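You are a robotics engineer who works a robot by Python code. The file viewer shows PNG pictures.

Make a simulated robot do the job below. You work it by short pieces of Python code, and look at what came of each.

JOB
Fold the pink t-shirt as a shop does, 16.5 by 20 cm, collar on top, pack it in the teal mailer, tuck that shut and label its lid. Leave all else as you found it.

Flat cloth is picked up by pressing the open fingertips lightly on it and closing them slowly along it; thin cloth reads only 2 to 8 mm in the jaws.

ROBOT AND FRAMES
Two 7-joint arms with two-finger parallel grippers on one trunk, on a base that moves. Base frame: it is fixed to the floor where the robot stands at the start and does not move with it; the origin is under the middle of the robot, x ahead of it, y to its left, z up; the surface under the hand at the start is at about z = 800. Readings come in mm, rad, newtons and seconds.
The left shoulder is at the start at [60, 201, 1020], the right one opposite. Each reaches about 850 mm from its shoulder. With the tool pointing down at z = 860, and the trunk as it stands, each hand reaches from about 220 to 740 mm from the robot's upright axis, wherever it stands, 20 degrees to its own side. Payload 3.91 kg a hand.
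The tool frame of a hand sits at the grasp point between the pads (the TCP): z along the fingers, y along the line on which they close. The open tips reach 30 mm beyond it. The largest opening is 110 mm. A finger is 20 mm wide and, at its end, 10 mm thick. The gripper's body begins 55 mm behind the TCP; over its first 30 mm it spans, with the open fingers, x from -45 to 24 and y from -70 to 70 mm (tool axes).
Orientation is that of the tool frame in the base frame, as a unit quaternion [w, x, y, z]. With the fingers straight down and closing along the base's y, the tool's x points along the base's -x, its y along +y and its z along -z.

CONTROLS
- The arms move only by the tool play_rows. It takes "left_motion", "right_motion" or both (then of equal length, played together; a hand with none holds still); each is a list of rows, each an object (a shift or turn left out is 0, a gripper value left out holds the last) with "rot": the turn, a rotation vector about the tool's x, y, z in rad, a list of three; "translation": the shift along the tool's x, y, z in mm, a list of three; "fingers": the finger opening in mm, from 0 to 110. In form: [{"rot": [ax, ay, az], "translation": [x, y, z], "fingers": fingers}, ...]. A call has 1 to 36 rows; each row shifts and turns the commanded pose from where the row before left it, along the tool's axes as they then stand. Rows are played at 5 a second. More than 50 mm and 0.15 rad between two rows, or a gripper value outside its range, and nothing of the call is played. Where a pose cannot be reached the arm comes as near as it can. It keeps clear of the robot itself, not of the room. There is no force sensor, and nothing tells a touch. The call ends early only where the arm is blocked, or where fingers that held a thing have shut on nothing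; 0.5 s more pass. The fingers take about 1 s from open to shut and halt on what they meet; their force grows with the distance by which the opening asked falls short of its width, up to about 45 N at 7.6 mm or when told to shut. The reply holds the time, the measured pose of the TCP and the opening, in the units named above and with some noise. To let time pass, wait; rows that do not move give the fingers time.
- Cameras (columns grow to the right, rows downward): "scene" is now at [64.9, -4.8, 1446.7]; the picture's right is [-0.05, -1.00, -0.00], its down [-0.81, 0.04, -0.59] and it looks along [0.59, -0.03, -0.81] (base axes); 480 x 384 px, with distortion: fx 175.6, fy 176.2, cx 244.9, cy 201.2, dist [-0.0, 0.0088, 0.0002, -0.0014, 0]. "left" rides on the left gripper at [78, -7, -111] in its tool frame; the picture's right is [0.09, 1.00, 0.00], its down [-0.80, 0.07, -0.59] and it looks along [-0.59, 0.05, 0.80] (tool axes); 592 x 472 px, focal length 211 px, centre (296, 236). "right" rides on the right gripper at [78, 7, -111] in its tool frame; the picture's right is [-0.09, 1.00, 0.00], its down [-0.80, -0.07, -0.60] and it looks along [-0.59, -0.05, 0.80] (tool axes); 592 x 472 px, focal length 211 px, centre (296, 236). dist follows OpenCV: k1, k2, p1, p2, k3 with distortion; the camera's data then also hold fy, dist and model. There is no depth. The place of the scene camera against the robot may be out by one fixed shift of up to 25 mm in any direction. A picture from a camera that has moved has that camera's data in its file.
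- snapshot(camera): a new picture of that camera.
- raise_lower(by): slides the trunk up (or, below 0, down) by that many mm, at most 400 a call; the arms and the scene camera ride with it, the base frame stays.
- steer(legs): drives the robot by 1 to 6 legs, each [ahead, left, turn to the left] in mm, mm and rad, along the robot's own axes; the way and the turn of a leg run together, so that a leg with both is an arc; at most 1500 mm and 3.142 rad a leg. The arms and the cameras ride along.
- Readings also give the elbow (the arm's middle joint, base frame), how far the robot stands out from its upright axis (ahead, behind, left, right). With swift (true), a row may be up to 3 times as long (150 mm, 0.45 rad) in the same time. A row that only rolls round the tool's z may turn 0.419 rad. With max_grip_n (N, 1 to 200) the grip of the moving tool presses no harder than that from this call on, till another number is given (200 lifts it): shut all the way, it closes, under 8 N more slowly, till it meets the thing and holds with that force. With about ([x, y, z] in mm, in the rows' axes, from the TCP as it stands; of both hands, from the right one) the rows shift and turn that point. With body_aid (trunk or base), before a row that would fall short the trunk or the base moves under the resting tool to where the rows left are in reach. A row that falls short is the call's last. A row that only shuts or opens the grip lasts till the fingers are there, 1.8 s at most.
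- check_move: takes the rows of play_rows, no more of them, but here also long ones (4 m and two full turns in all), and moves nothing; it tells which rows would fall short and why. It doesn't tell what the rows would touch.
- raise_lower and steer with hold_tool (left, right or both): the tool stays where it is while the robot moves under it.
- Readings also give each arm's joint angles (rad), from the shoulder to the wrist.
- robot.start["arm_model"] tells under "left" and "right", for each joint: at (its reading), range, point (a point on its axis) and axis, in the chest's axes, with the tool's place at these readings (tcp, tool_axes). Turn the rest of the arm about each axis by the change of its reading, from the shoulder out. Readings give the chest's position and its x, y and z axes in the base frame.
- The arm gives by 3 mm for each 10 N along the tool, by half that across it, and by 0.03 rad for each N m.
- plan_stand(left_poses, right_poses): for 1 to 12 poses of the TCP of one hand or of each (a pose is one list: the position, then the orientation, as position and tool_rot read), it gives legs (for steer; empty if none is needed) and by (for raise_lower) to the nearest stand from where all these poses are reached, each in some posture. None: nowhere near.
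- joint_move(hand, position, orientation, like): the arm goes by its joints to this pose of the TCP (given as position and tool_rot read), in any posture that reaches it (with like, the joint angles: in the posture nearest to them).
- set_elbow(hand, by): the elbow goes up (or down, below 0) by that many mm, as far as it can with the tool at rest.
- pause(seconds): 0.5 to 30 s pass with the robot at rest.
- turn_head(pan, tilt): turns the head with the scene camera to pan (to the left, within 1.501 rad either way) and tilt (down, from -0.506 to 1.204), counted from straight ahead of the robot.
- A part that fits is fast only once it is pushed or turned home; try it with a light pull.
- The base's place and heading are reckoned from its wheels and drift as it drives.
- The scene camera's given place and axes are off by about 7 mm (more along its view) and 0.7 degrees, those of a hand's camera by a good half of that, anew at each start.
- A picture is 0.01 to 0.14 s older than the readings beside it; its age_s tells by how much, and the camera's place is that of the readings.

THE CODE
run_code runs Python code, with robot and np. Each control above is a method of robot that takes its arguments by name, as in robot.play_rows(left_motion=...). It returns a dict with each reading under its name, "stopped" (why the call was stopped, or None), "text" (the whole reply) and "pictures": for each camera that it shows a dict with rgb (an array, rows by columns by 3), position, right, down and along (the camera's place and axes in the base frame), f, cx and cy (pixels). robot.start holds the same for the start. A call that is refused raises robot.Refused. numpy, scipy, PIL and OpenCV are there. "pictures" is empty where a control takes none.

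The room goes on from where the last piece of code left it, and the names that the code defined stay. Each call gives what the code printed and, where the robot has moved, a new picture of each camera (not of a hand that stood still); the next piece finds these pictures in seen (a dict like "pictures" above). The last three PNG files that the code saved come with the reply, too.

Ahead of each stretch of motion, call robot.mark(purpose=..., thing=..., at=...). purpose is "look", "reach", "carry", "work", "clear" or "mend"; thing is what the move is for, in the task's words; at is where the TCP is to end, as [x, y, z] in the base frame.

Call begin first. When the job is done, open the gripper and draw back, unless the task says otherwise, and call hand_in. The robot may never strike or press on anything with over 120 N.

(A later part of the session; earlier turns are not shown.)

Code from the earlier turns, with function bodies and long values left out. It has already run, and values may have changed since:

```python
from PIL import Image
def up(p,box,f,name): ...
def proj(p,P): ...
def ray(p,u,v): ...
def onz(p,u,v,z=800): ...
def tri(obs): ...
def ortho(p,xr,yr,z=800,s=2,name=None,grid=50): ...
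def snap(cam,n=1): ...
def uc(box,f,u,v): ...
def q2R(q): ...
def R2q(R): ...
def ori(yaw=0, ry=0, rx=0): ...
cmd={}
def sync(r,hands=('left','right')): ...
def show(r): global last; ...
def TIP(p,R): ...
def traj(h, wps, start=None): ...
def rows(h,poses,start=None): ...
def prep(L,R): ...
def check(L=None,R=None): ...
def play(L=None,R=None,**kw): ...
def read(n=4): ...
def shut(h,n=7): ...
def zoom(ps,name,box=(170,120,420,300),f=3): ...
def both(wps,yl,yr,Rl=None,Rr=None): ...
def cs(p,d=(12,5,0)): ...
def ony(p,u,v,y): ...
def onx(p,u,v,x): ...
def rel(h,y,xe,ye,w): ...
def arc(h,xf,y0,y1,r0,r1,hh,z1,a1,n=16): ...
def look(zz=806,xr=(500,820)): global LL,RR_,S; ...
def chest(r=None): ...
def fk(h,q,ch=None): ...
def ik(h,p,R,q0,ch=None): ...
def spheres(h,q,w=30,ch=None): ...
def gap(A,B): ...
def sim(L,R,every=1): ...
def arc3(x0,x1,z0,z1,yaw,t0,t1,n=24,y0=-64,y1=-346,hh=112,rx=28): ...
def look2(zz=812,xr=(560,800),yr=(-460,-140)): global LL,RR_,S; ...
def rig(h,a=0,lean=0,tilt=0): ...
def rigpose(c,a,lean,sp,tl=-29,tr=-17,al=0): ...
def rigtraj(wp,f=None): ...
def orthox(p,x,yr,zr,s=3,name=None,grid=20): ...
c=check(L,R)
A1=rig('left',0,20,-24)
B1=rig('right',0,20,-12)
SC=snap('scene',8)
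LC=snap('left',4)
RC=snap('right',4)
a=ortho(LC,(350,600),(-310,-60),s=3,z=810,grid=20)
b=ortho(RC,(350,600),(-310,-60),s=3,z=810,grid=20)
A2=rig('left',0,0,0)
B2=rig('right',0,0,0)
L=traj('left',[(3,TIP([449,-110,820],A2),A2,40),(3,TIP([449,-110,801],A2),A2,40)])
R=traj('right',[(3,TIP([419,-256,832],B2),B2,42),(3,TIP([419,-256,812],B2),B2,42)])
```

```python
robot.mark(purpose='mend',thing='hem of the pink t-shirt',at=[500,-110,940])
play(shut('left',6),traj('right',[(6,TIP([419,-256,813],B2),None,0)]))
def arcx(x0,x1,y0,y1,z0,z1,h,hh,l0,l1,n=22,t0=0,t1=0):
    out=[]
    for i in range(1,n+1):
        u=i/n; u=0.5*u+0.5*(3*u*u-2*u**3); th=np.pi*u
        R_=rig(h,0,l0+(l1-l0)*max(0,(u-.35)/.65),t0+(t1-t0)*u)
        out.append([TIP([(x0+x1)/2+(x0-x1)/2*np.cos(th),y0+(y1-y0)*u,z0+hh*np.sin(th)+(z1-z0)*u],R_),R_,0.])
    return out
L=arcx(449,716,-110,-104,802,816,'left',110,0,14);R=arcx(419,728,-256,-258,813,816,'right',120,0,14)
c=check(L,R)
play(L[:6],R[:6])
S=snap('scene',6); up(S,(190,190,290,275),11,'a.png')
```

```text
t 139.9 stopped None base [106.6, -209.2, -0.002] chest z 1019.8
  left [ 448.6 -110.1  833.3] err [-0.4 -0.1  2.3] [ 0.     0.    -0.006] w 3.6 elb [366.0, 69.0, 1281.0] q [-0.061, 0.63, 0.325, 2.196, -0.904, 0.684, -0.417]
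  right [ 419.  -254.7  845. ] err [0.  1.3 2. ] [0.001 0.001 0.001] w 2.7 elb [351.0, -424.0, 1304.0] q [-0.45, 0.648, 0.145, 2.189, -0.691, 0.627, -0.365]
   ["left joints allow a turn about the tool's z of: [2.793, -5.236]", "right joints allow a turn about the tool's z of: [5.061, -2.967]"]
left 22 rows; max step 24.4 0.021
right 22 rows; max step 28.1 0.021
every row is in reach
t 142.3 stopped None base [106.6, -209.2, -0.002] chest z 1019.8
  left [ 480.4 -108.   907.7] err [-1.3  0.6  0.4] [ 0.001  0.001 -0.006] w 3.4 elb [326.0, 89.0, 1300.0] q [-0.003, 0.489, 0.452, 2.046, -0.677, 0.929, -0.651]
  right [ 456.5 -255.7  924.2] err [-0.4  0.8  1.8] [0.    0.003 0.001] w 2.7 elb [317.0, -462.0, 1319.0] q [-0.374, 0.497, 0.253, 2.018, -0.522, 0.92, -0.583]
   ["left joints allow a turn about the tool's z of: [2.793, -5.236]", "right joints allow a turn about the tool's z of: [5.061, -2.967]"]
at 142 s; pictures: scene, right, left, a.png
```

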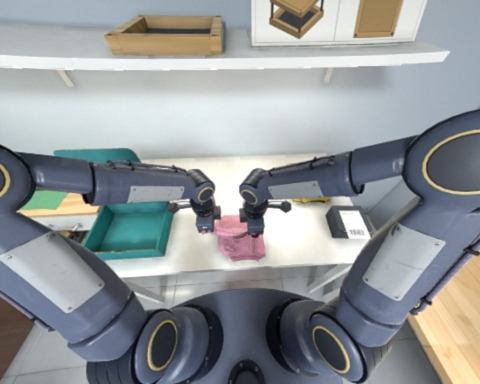

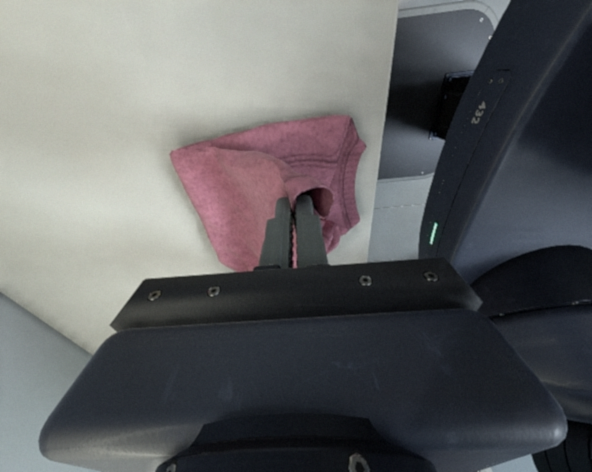

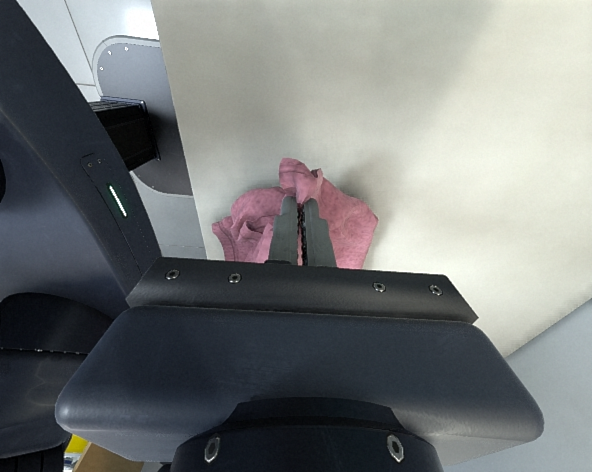

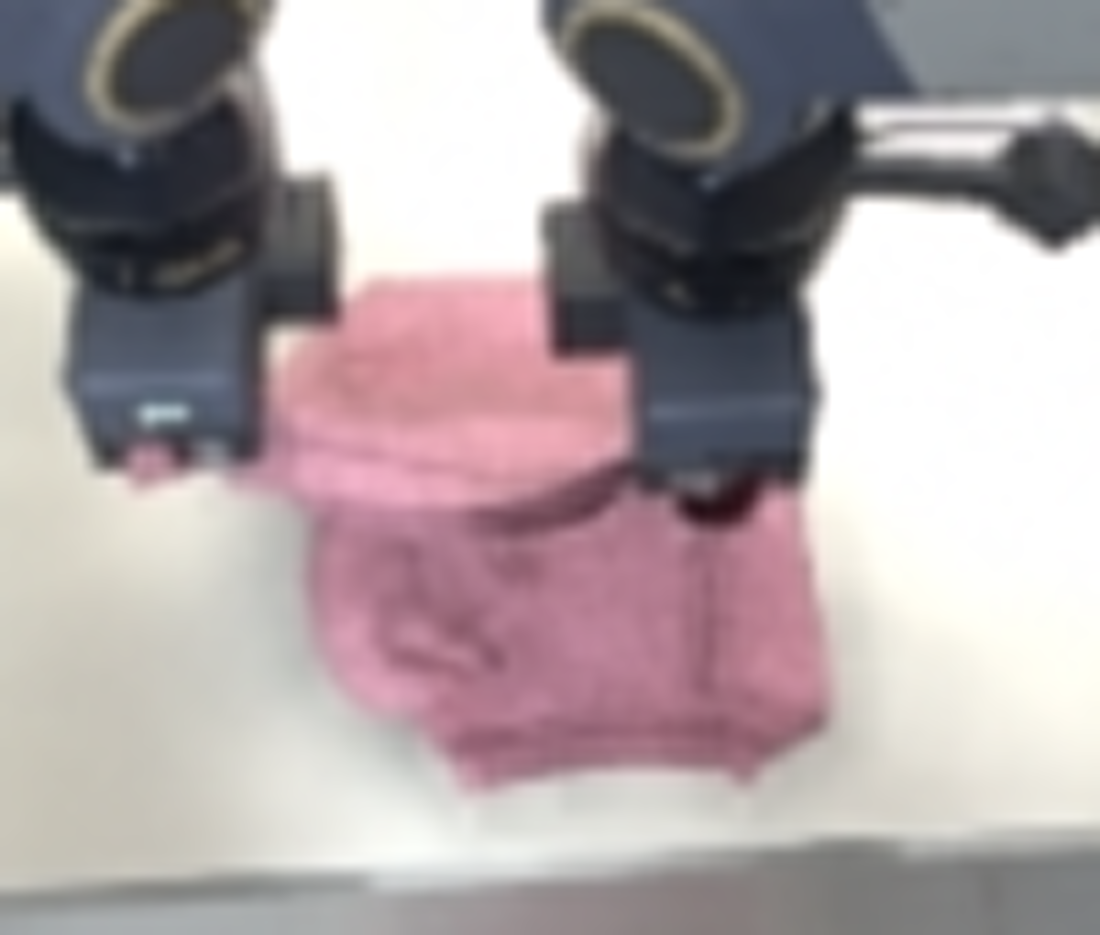

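```python
L=arcx(449,726,-110,-104,802,814,'left',110,0,8);R=arcx(419,748,-256,-258,813,814,'right',122,0,5)
c=check(L[6:],R[6:])
if 'every row' in c['text']:
    play(L[6:],R[6:])
    SD=snap('scene',8); ortho(cs(SD),(340,820),(-400,-30),s=2.3,name='a.png',z=808)
    LD=snap('left',4);RD_=snap('right',4); zoom([LD,RD_],'b.png',box=(0,0,592,300),f=1.4)
```

```text
left 16 rows; max step 25.0 0.012
right 16 rows; max step 29.5 0.008
every row is in reach
t 146.0 stopped None base [106.6, -209.2, -0.002] chest z 1019.8
  left [ 729.6 -103.3  843.9] err [-0.6  0.7  0.2] [-0.004  0.003 -0.002] w 3.4 elb [482.0, 21.0, 1138.0] q [-0.026, 1.201, 0.356, 0.833, -0.656, 1.407, -1.15]
  right [ 751.1 -258.   845.3] err [0.5 0.  1.4] [ 0.005 -0.003 -0.   ] w 2.7 elb [487.0, -383.0, 1123.0] q [-0.202, 1.314, 0.192, 0.627, -0.504, 1.412, -1.154]
   ["left joints allow a turn about the tool's z of: [1.92, -4.538]", "right joints allow a turn about the tool's z of: [4.363, -1.92]"]
at 146 s; pictures: scene, right, left, a.png, b.png
```

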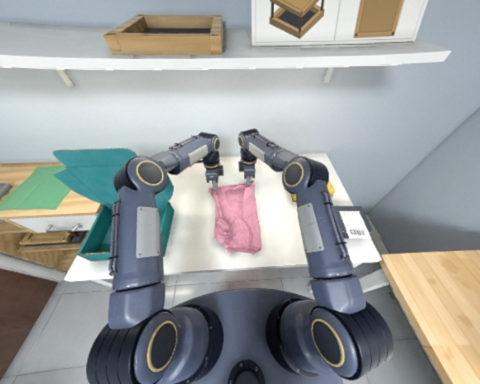

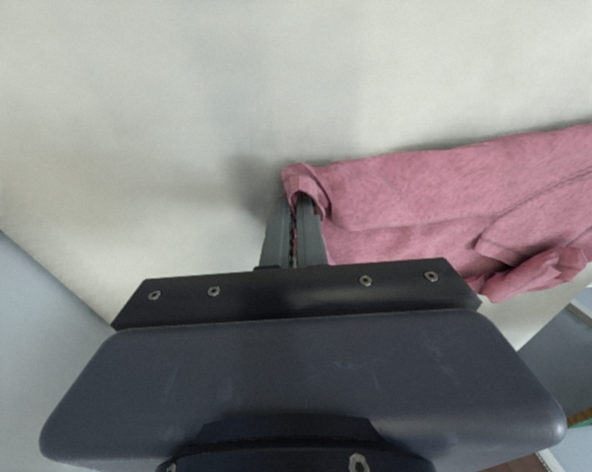

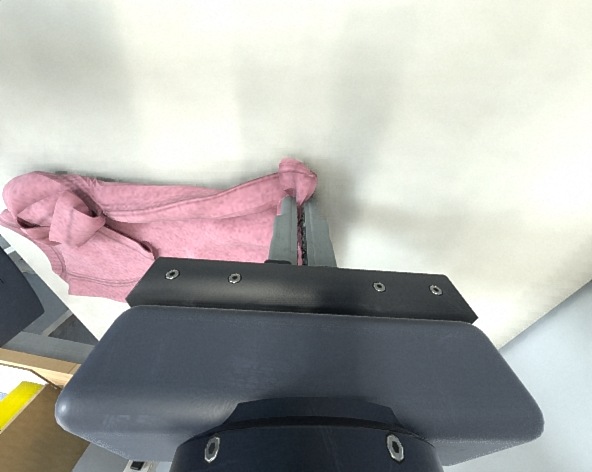

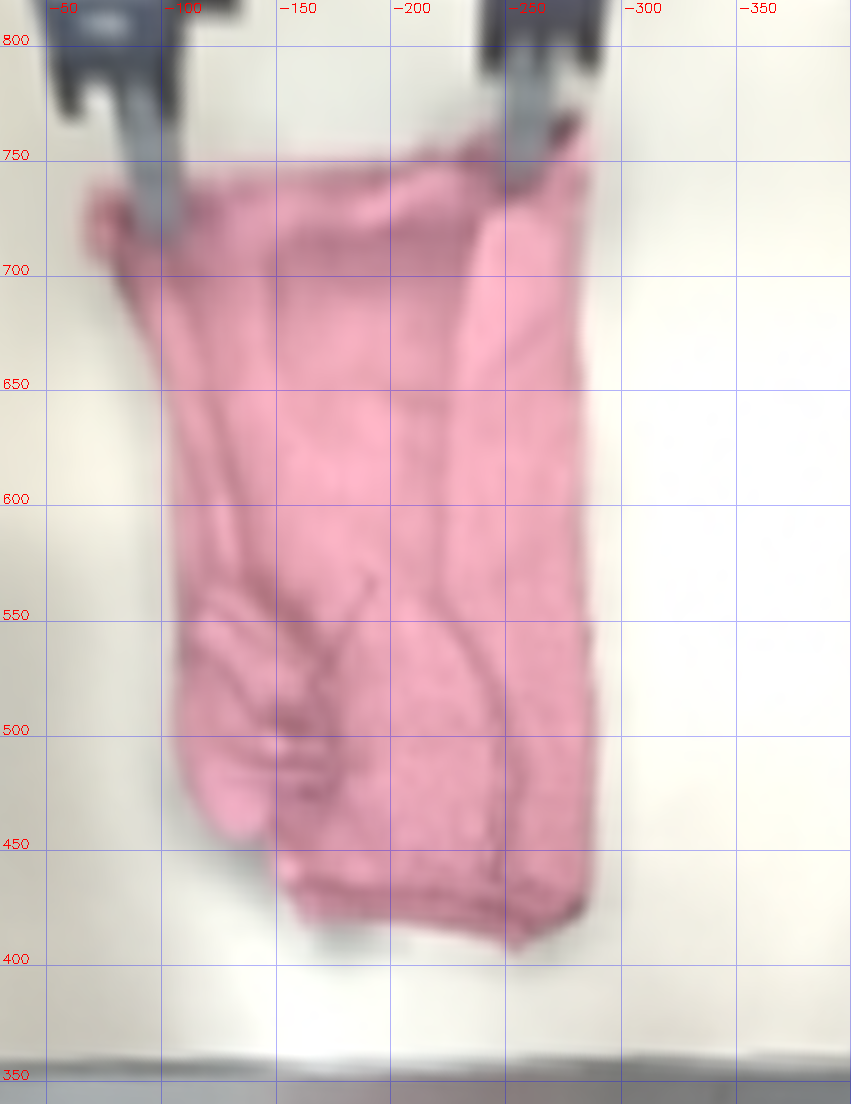

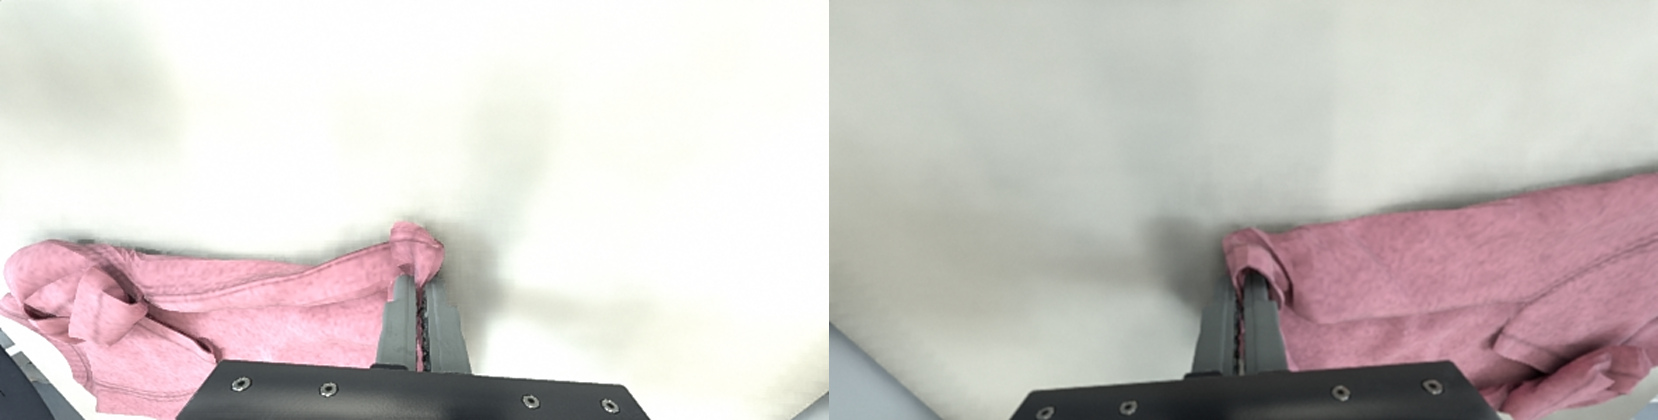

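```python
def rp(h,p,lean,a=0,t=0):
    R_=rig(h,a,lean,t); return TIP(p,R_),R_
L=traj('left',[(2,*rp('left',[727,-104,814],6),20),(4,*rp('left',[772,-104,812],-8),20),(4,*rp('left',[765,-104,865],-6),30)])
R=traj('right',[(2,*rp('right',[749,-258,815],3),20),(4,*rp('right',[790,-258,815],-12),20),(4,*rp('right',[770,-262,870],-8),30)])
c=check(L,R)
if 'every row' in c['text']:
    robot.mark(purpose='mend',thing='hem of the pink t-shirt',at=list(L[-1][0]))
    play(L,R)
    SD=snap('scene',8); ortho(cs(SD),(380,820),(-340,-30),s=2.5,name='a.png',z=808)
    LD=snap('left',4);RD_=snap('right',4)
    a=ortho(LD,(420,820),(-310,-50),s=2.6,z=808,grid=20);b=ortho(RD_,(420,820),(-310,-50),s=2.6,z=808,grid=20)
    Image.fromarray(np.hstack([a,b])).save('b.png')
```

```text
left 10 rows; max step 20.0 0.061
right 10 rows; max step 22.3 0.065
every row is in reach
t 149.3 stopped None base [106.6, -209.2, -0.002] chest z 1019.5
  left [ 761.2 -103.3  895.1] err [-0.7  0.7  0.3] [0.001 0.001 0.   ] w 30.4 elb [465.0, 31.0, 1174.0] q [-0.04, 1.079, 0.374, 0.92, -0.742, 1.241, -1.096]
  right [ 765.9 -262.2  901.4] err [ 0.1 -0.2  1.7] [ 0.001 -0.004  0.   ] w 30.9 elb [464.0, -399.0, 1181.0] q [-0.234, 1.124, 0.161, 0.84, -0.559, 1.203, -1.084]
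   ["left joints allow a turn about the tool's z of: [1.92, -4.538]", "right joints allow a turn about the tool's z of: [4.538, -2.094]"]
at 149 s; pictures: scene, right, left, a.png, b.png
```

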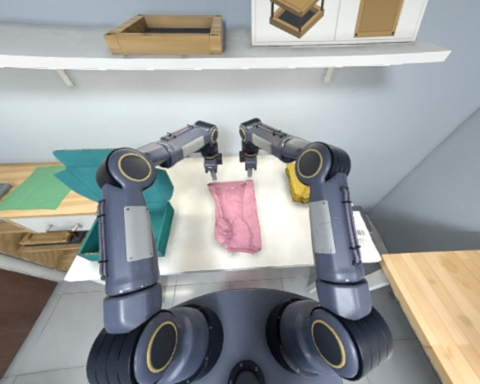

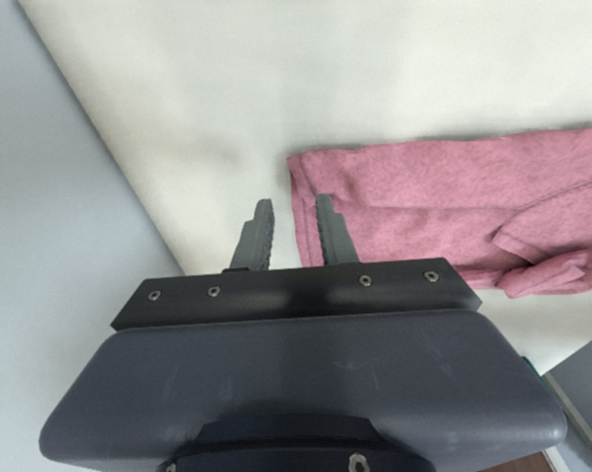

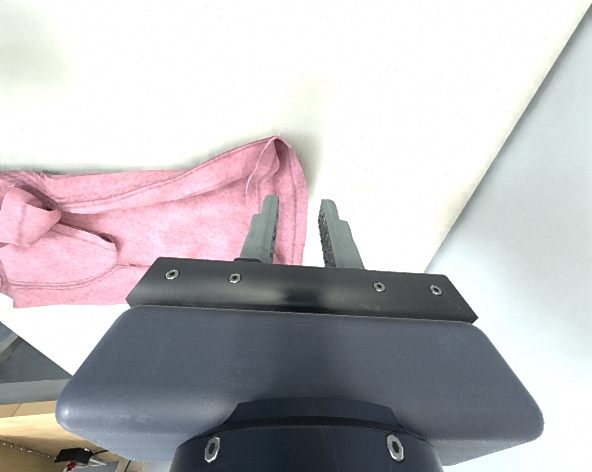

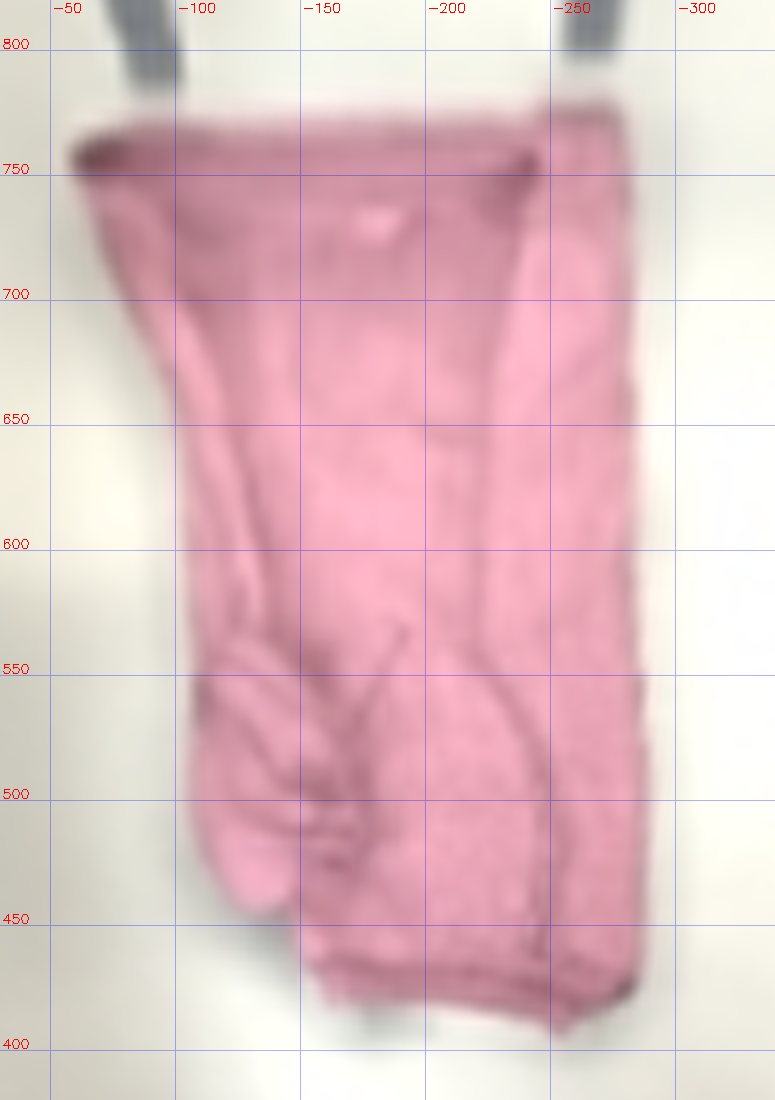

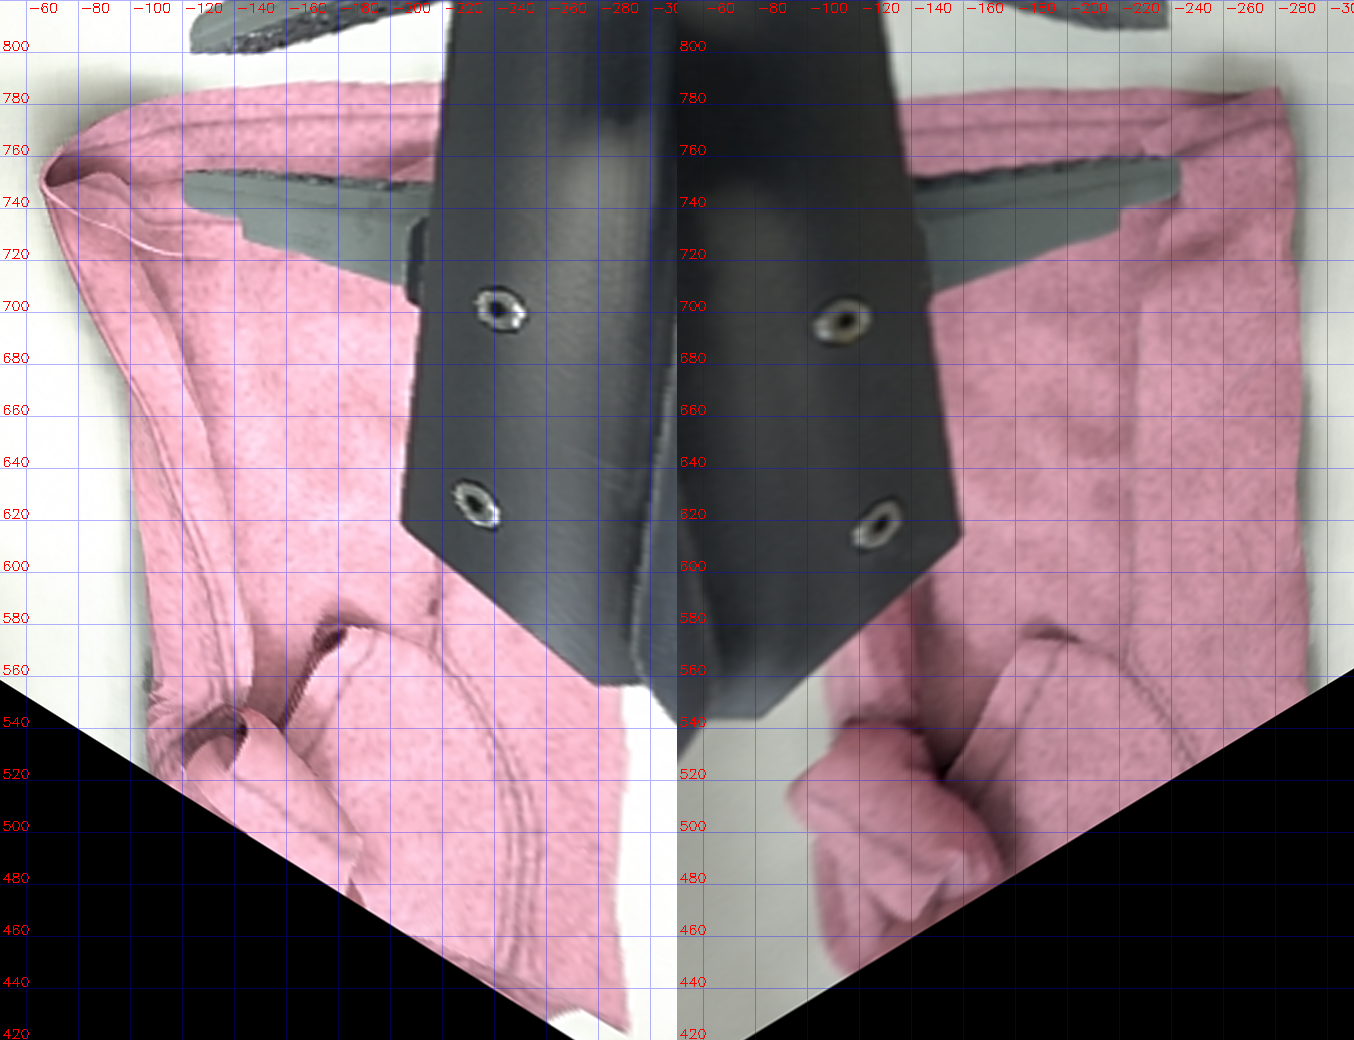

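```python
L=traj('left',[(6,TIP([758,-95,880],ori(-45,-6)),ori(-45,-6),36),(6,TIP([748,-80,862],ori(0,-5)),ori(0,-5),40)])
R=traj('right',[(6,TIP([620,-240,905],ori(45,-6)),ori(45,-6),36),(6,TIP([515,-140,885],ori(0,-5)),ori(0,-5),40)])
sim(L,R,3);c=check(L,R)
robot.mark(purpose='mend',thing='side and sleeve of the pink t-shirt',at=list(L[-1][0]))
play(L,R)
LE=snap('left',4);RE=snap('right',4)
a=ortho(LE,(600,820),(-220,-20),s=3.5,z=812,grid=20);b=ortho(RE,(400,620),(-260,-60),s=3.5,z=820,grid=20)
Image.fromarray(np.hstack([a,b])).save('b.png')
up(RE,(200,40,400,240),5,'a.png')
```

```text
0 (59, 'body', 'body') err 0.0 0.0 elb [ 466.   29. 1175.] [ 450. -406. 1206.] q5-7 [-0.7  1.2 -1. ] [-0.5  1.2 -0.9]
3 (63, 'body', 'body') err 0.0 0.0 elb [ 460.   27. 1186.] [ 403. -411. 1263.] q5-7 [-0.7  1.2 -0.6] [-0.5  1.1 -0.4]
6 (89, 'fore', 'fore') err 0.0 0.0 elb [ 456.   25. 1194.] [ 366. -401. 1294.] q5-7 [-0.6  1.2 -0.2] [-0.4  1.   0.1]
9 (67, 'fore', 'fore') err 0.0 0.0 elb [ 453.   24. 1199.] [ 341. -366. 1306.] q5-7 [-0.5  1.2  0.1] [-0.3  0.9  0.6]
11 (43, 'fore', 'fore') err 0.001 0.0 elb [ 452.   23. 1201.] [ 330. -329. 1304.] q5-7 [-0.5  1.1  0.4] [-0.3  0.9  0.9]
left 12 rows; max step 6.3 0.131
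right 12 rows; max step 29.7 0.131
every row is in reach
t 152.8 stopped None base [106.6, -209.2, -0.002] chest z 1019.9
  left [744.6 -79.  892. ] err [-0.8  1.   0.1] [ 0.006 -0.001 -0.002] w 40.5 elb [449.0, 24.0, 1203.0] q [-0.099, 0.993, 0.124, 1.028, -0.51, 1.141, 0.37]
  right [ 512.9 -139.2  916.4] err [0.5 0.8 1.5] [ 0.    -0.001  0.004] w 40.0 elb [329.0, -332.0, 1305.0] q [-0.829, 0.785, -0.131, 1.663, -0.295, 0.885, 0.925]
   ["left joints allow a turn about the tool's z of: [3.491, -2.967]", "right joints allow a turn about the tool's z of: [3.142, -4.538]"]
at 153 s; pictures: scene, right, left, b.png, a.png
```

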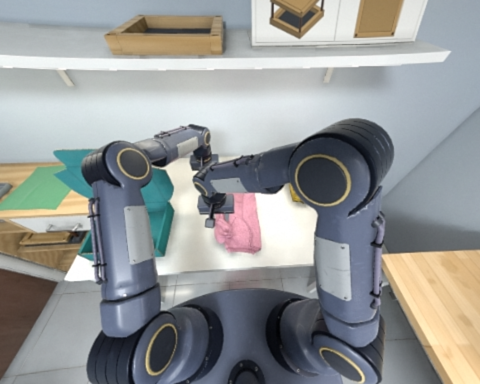

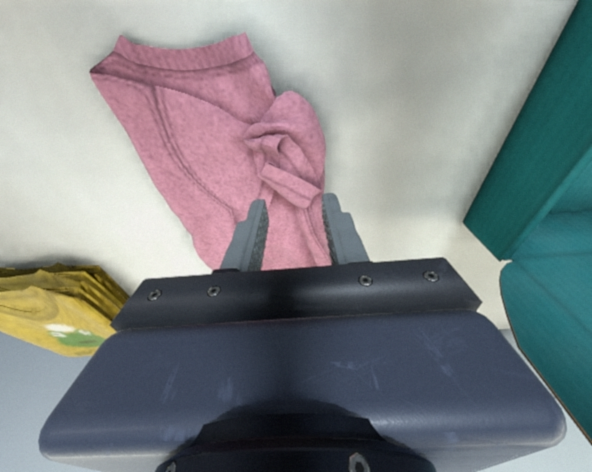

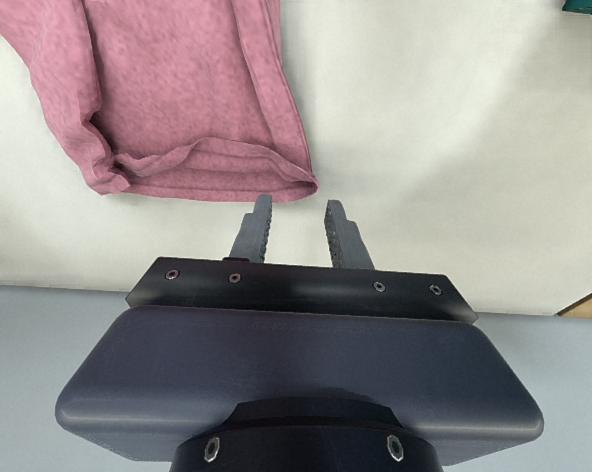

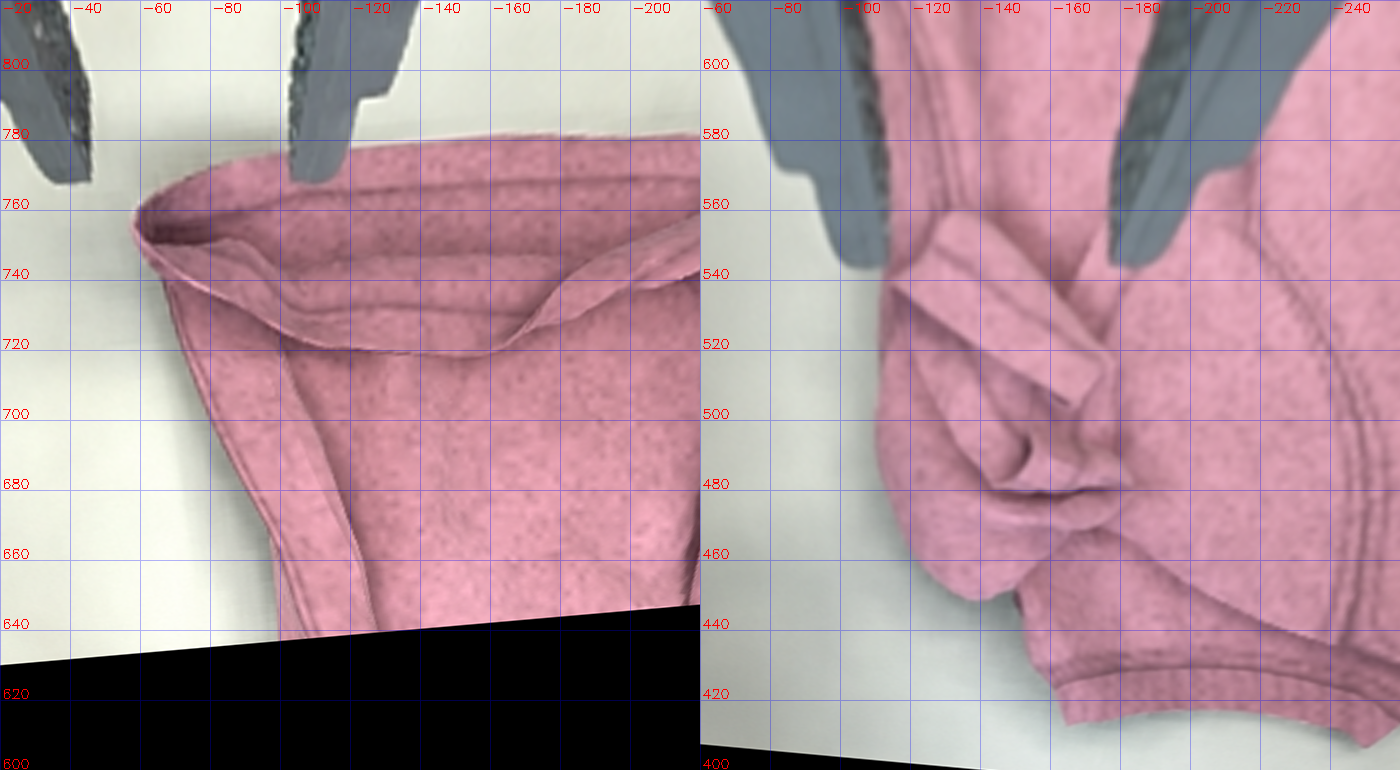

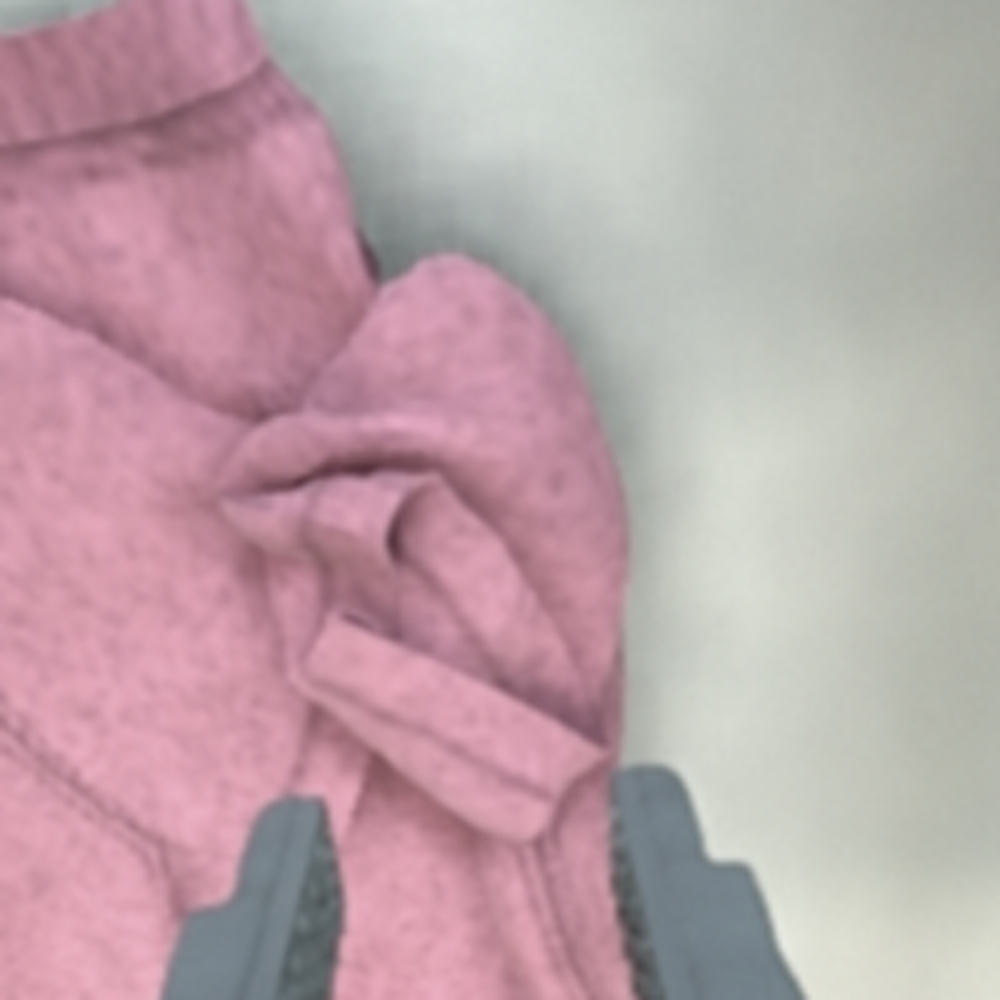

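```python
up(LD,(0,150,150,290),8,'a.png'); up(RD_,(470,210,592,320),9,'b.png'); up(LE,(150,90,350,230),6,'c.png')
print(LD['position'],RD_['position'],RE['position'],LE['position'])
```

```text
[ 743.4  -25.4 1005.8] [ 742.8 -341.  1011.2] [ 424.4 -132.3 1021. ] [657.5 -85.4 996.6]
at 153 s; pictures: a.png, b.png, c.png
```

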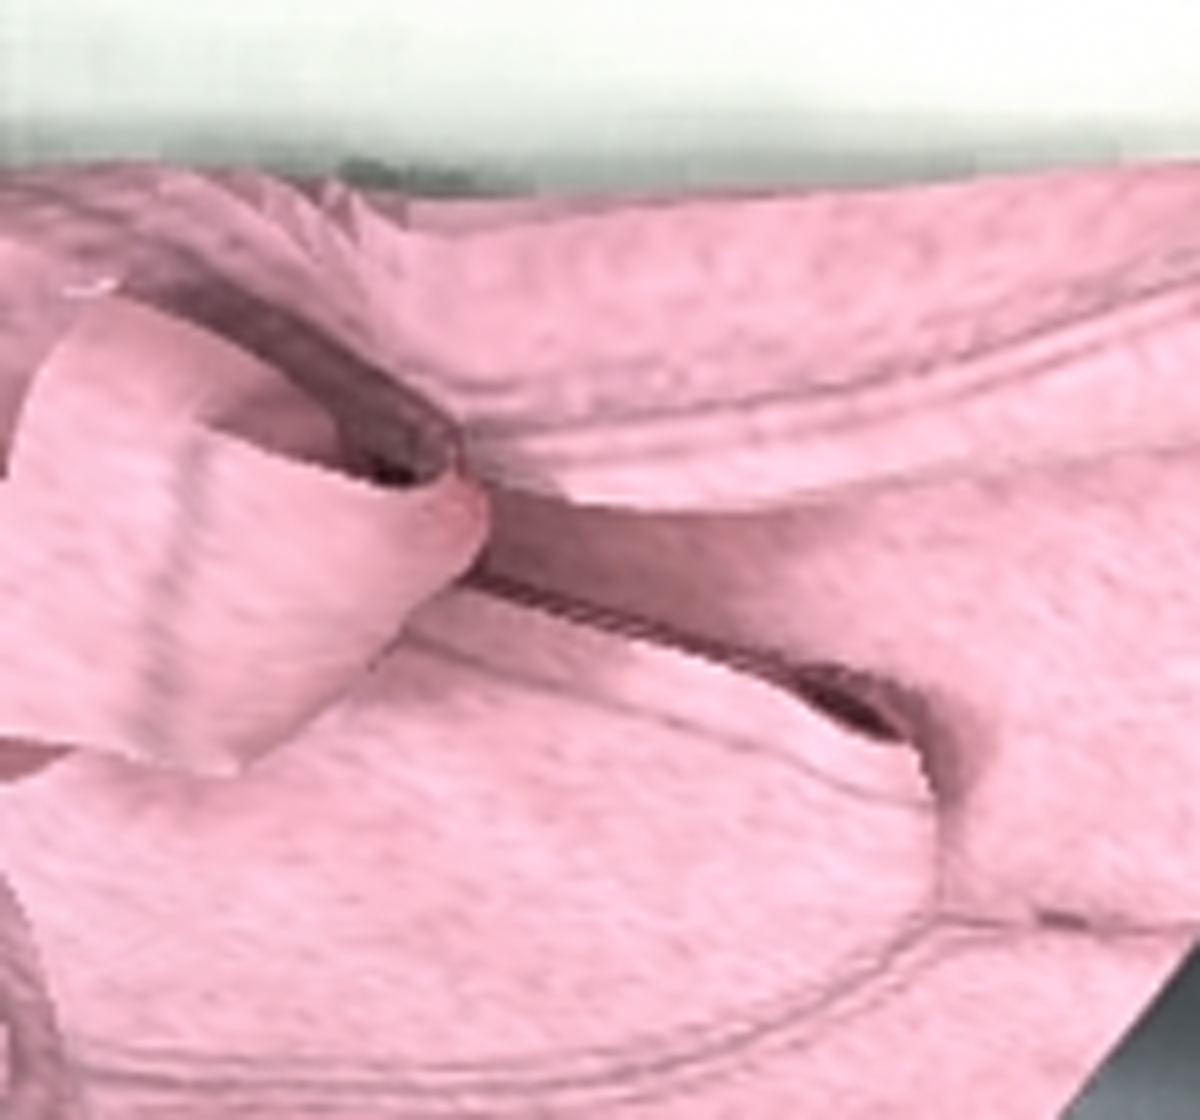

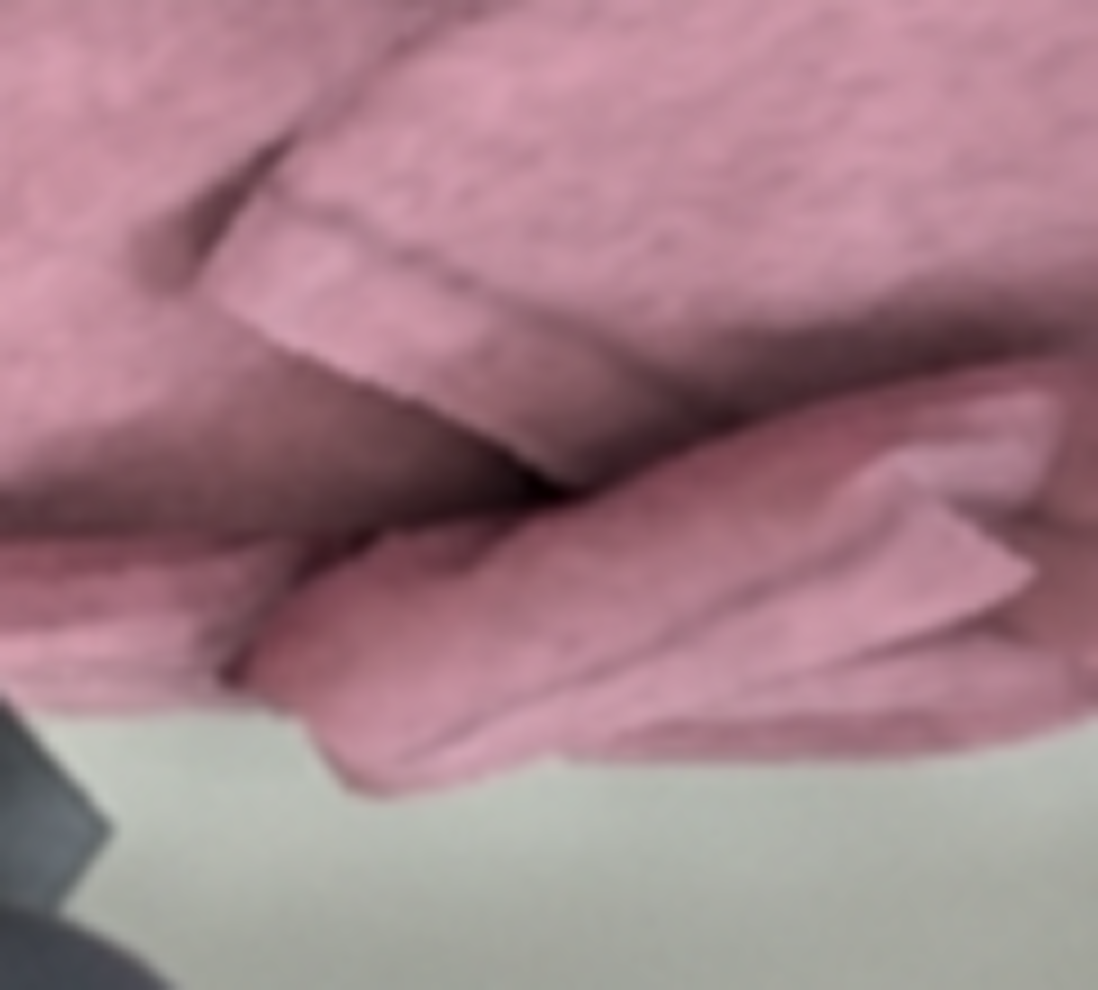

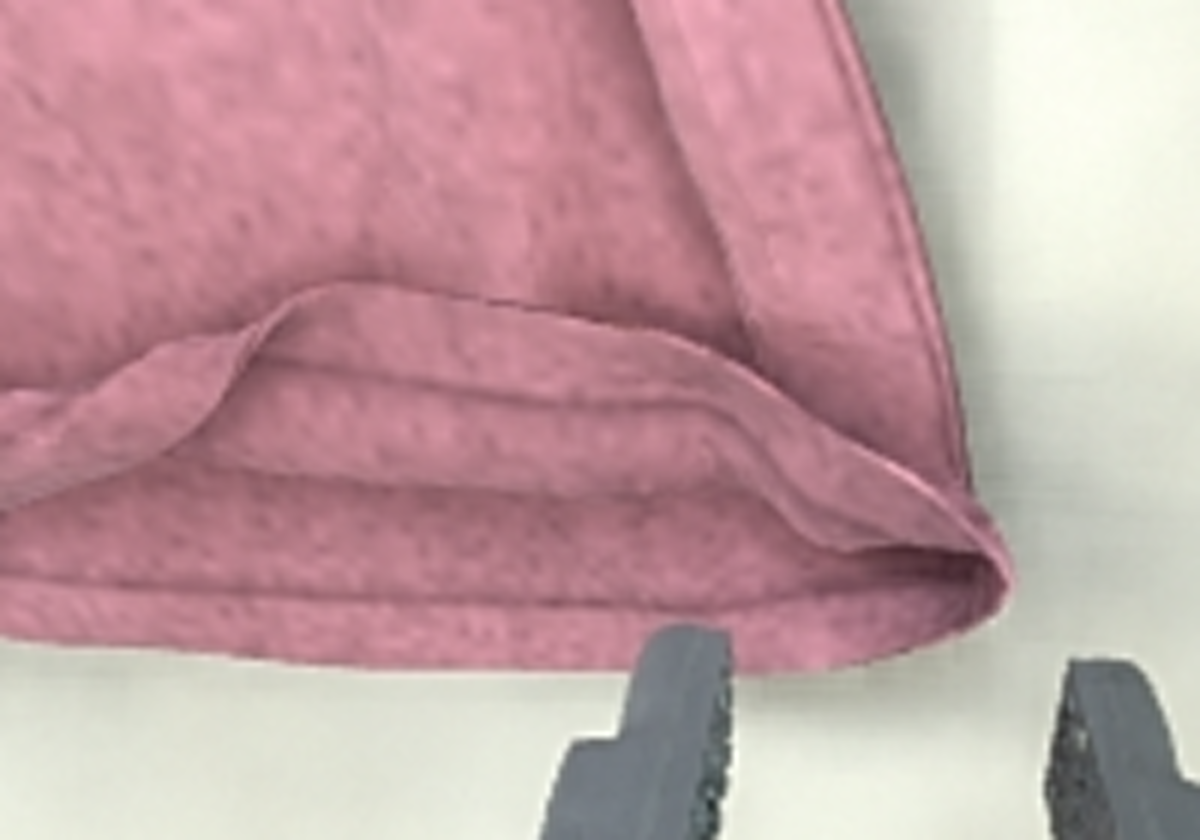

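```python
e_=lambda a:(RE,*uc((200,40),5,*a)); l_=lambda a:(LD,*uc((0,150),8,*a)); r_=lambda a:(RD_,*uc((470,210),9,*a))
for nm,o in [('seam end',[e_((555,800)),l_((198,420)),r_((400,760))]),('kink',[e_((295,685)),l_((200,770)),r_((900,460))]),('band corner',[e_((340,615)),r_((1035,570))]),('band corner2',[e_((610,755)),l_((115,295))]),('hem corner',[(LE,*uc((150,90),6,1012,580)),(LD,276,136)])]:
    X,e=tri(o); print(nm,X.round(1),e)
```

```text
seam end [ 543.2 -126.5  829.2] [array([-0.2, -0.9]), array([-3.9,  1.9]), array([-3.8, -0.7])]
kink [ 514.5 -175.4  825.9] [array([ 0.5, -0.7]), array([-1.1,  1.6]), array([-2.2, -0.4])]
band corner [ 499.3 -164.3  831.9] [array([-0.7, -0.4]), array([-0.9,  0.4])]
band corner2 [ 539.4 -114.4  821.6] [array([-0.4,  0.2]), array([-0.5, -0.5])]
hem corner [748.9 -60.8 824.8] [array([-1.4,  0.9]), array([-1.1, -1.8])]
at 153 s; pictures: none, as the robot has not moved
```

```python
O=ori(0,0)
L=traj('left',[(3,TIP([741,-73,828],O),O,36),(3,TIP([741,-73,803],O),O,36)])
R=traj('right',[(3,TIP([507,-171,845],O),O,38),(3,TIP([507,-171,815],O),O,38)])
sim(L,R,5)
play(L,R)
zoom([snap('left',2),snap('right',2)],'a.png',box=(170,90,430,290),f=3)
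```

```text
0 (58, 'fore', 'fore') err 0.001 0.0 elb [ 456.   24. 1193.] [ 338. -337. 1302.] q5-7 [-0.5  1.2  0.4] [-0.3  0.9  0.9]
5 (79, 'fore', 'fore') err 0.0 0.0 elb [ 472.   22. 1164.] [ 367. -329. 1280.] q5-7 [-0.5  1.2  0.3] [-0.3  0.7  0.8]
t 154.5 stopped None base [106.6, -209.2, -0.002] chest z 1019.9
  left [740.1 -72.5 834. ] err [-0.9  0.5  1. ] [ 0.004  0.    -0.002] w 37.4 elb [469.1, 22.0, 1168.0] q [-0.059, 1.108, 0.112, 0.977, -0.492, 1.147, 0.339]
  right [ 506.9 -170.5  846.1] err [-0.1  0.5  1.1] [-0.002 -0.002  0.004] w 36.9 elb [364.0, -330.0, 1281.1] q [-0.712, 0.878, -0.126, 1.749, -0.278, 0.742, 0.85]
   ["left joints allow a turn about the tool's z of: [3.491, -3.142]", "right joints allow a turn about the tool's z of: [3.142, -4.538]"]
at 155 s; pictures: scene, right, left, a.png
```

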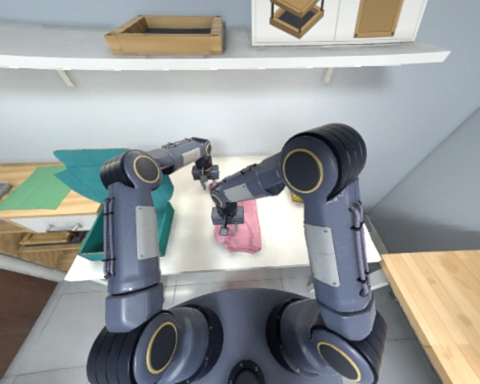

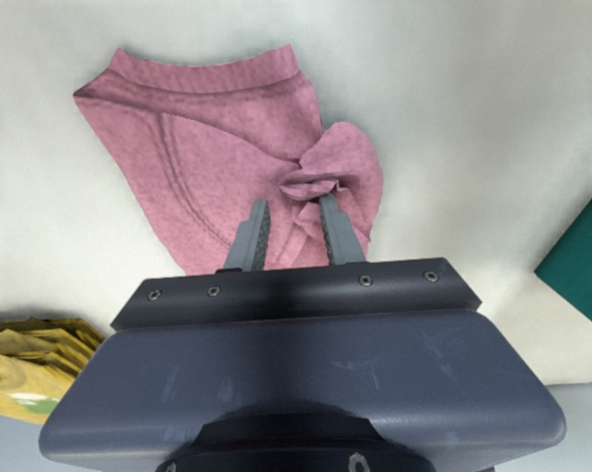

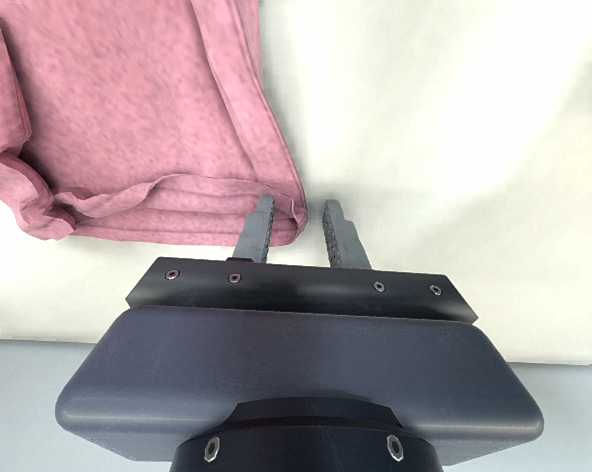

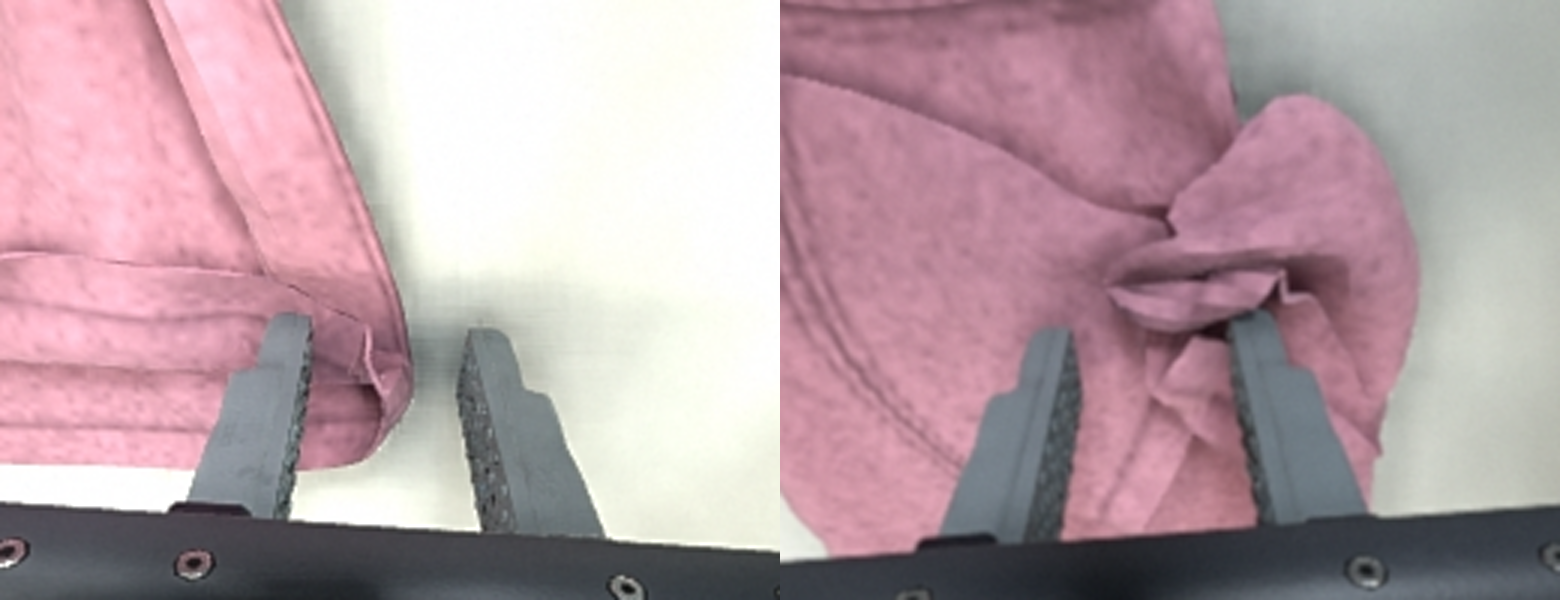

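```python
play(traj('left',[(6,TIP([741,-73,802],O),O,0)]),shut('right',6))
L=traj('left',[(3,TIP([743,-76,828],O),None,None),(7,TIP([752,-108,872],O),None,None)])
R=traj('right',[(3,TIP([509,-165,860],O),None,None),(7,TIP([520,-122,958],O),None,None)])
sim(L,R,5)
robot.mark(purpose='mend',thing='side and sleeve of the pink t-shirt',at=list(R[-1][0]))
play(L,R)
S=snap('scene',6); up(S,(185,165,285,265),10,'a.png')
```

```text
t 157.3 stopped None base [106.6, -209.2, -0.002] chest z 1019.9
  left [740.6 -73.2 834. ] err [-0.4 -0.2  2. ] [ 0.008  0.002 -0.002] w 2.6 elb [470.0, 22.0, 1167.0] q [-0.059, 1.112, 0.113, 0.97, -0.489, 1.152, 0.335]
  right [ 507.1 -169.9  846.7] err [0.1 1.1 1.7] [-0.002  0.004  0.004] w 1.9 elb [364.0, -330.0, 1281.1] q [-0.71, 0.88, -0.122, 1.742, -0.274, 0.752, 0.848]
   ["left joints allow a turn about the tool's z of: [3.491, -3.142]", "right joints allow a turn about the tool's z of: [3.142, -4.538]"]
0 (74, 'fore', 'fore') err 0.0 0.001 elb [ 470.   21. 1168.] [ 360. -334. 1286.] q5-7 [-0.5  1.2  0.3] [-0.3  0.8  0.8]
5 (37, 'fore', 'fore') err 0.0 0.0 elb [ 465.   13. 1179.] [ 337. -348. 1305.] q5-7 [-0.5  1.3  0.3] [-0.2  1.   0.8]
9 (-9, 'fore', 'wrist') err 0.0 0.0 elb [ 466.   -4. 1178.] [ 329. -341. 1308.] q5-7 [-0.5  1.3  0.3] [-0.2  1.2  0.9]
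t 159.7 stopped None base [106.6, -209.2, -0.002] chest z 1019.8
  left [ 751.6 -107.5  902.5] err [-0.4  0.5  0.5] [ 0.004  0.004 -0.002] w 2.6 elb [464.0, -3.0, 1181.0] q [-0.155, 1.096, 0.124, 0.815, -0.461, 1.339, 0.351]
  right [ 520.7 -121.2  989.7] err [0.7 0.8 1.7] [0.    0.006 0.004] w 1.9 elb [327.0, -341.0, 1308.0] q [-0.812, 0.759, -0.077, 1.431, -0.213, 1.204, 0.855]
   ["left joints allow a turn about the tool's z of: [3.491, -0.873]", "right joints allow a turn about the tool's z of: [1.047, -3.316]"]
at 160 s; pictures: scene, right, left, a.png
```

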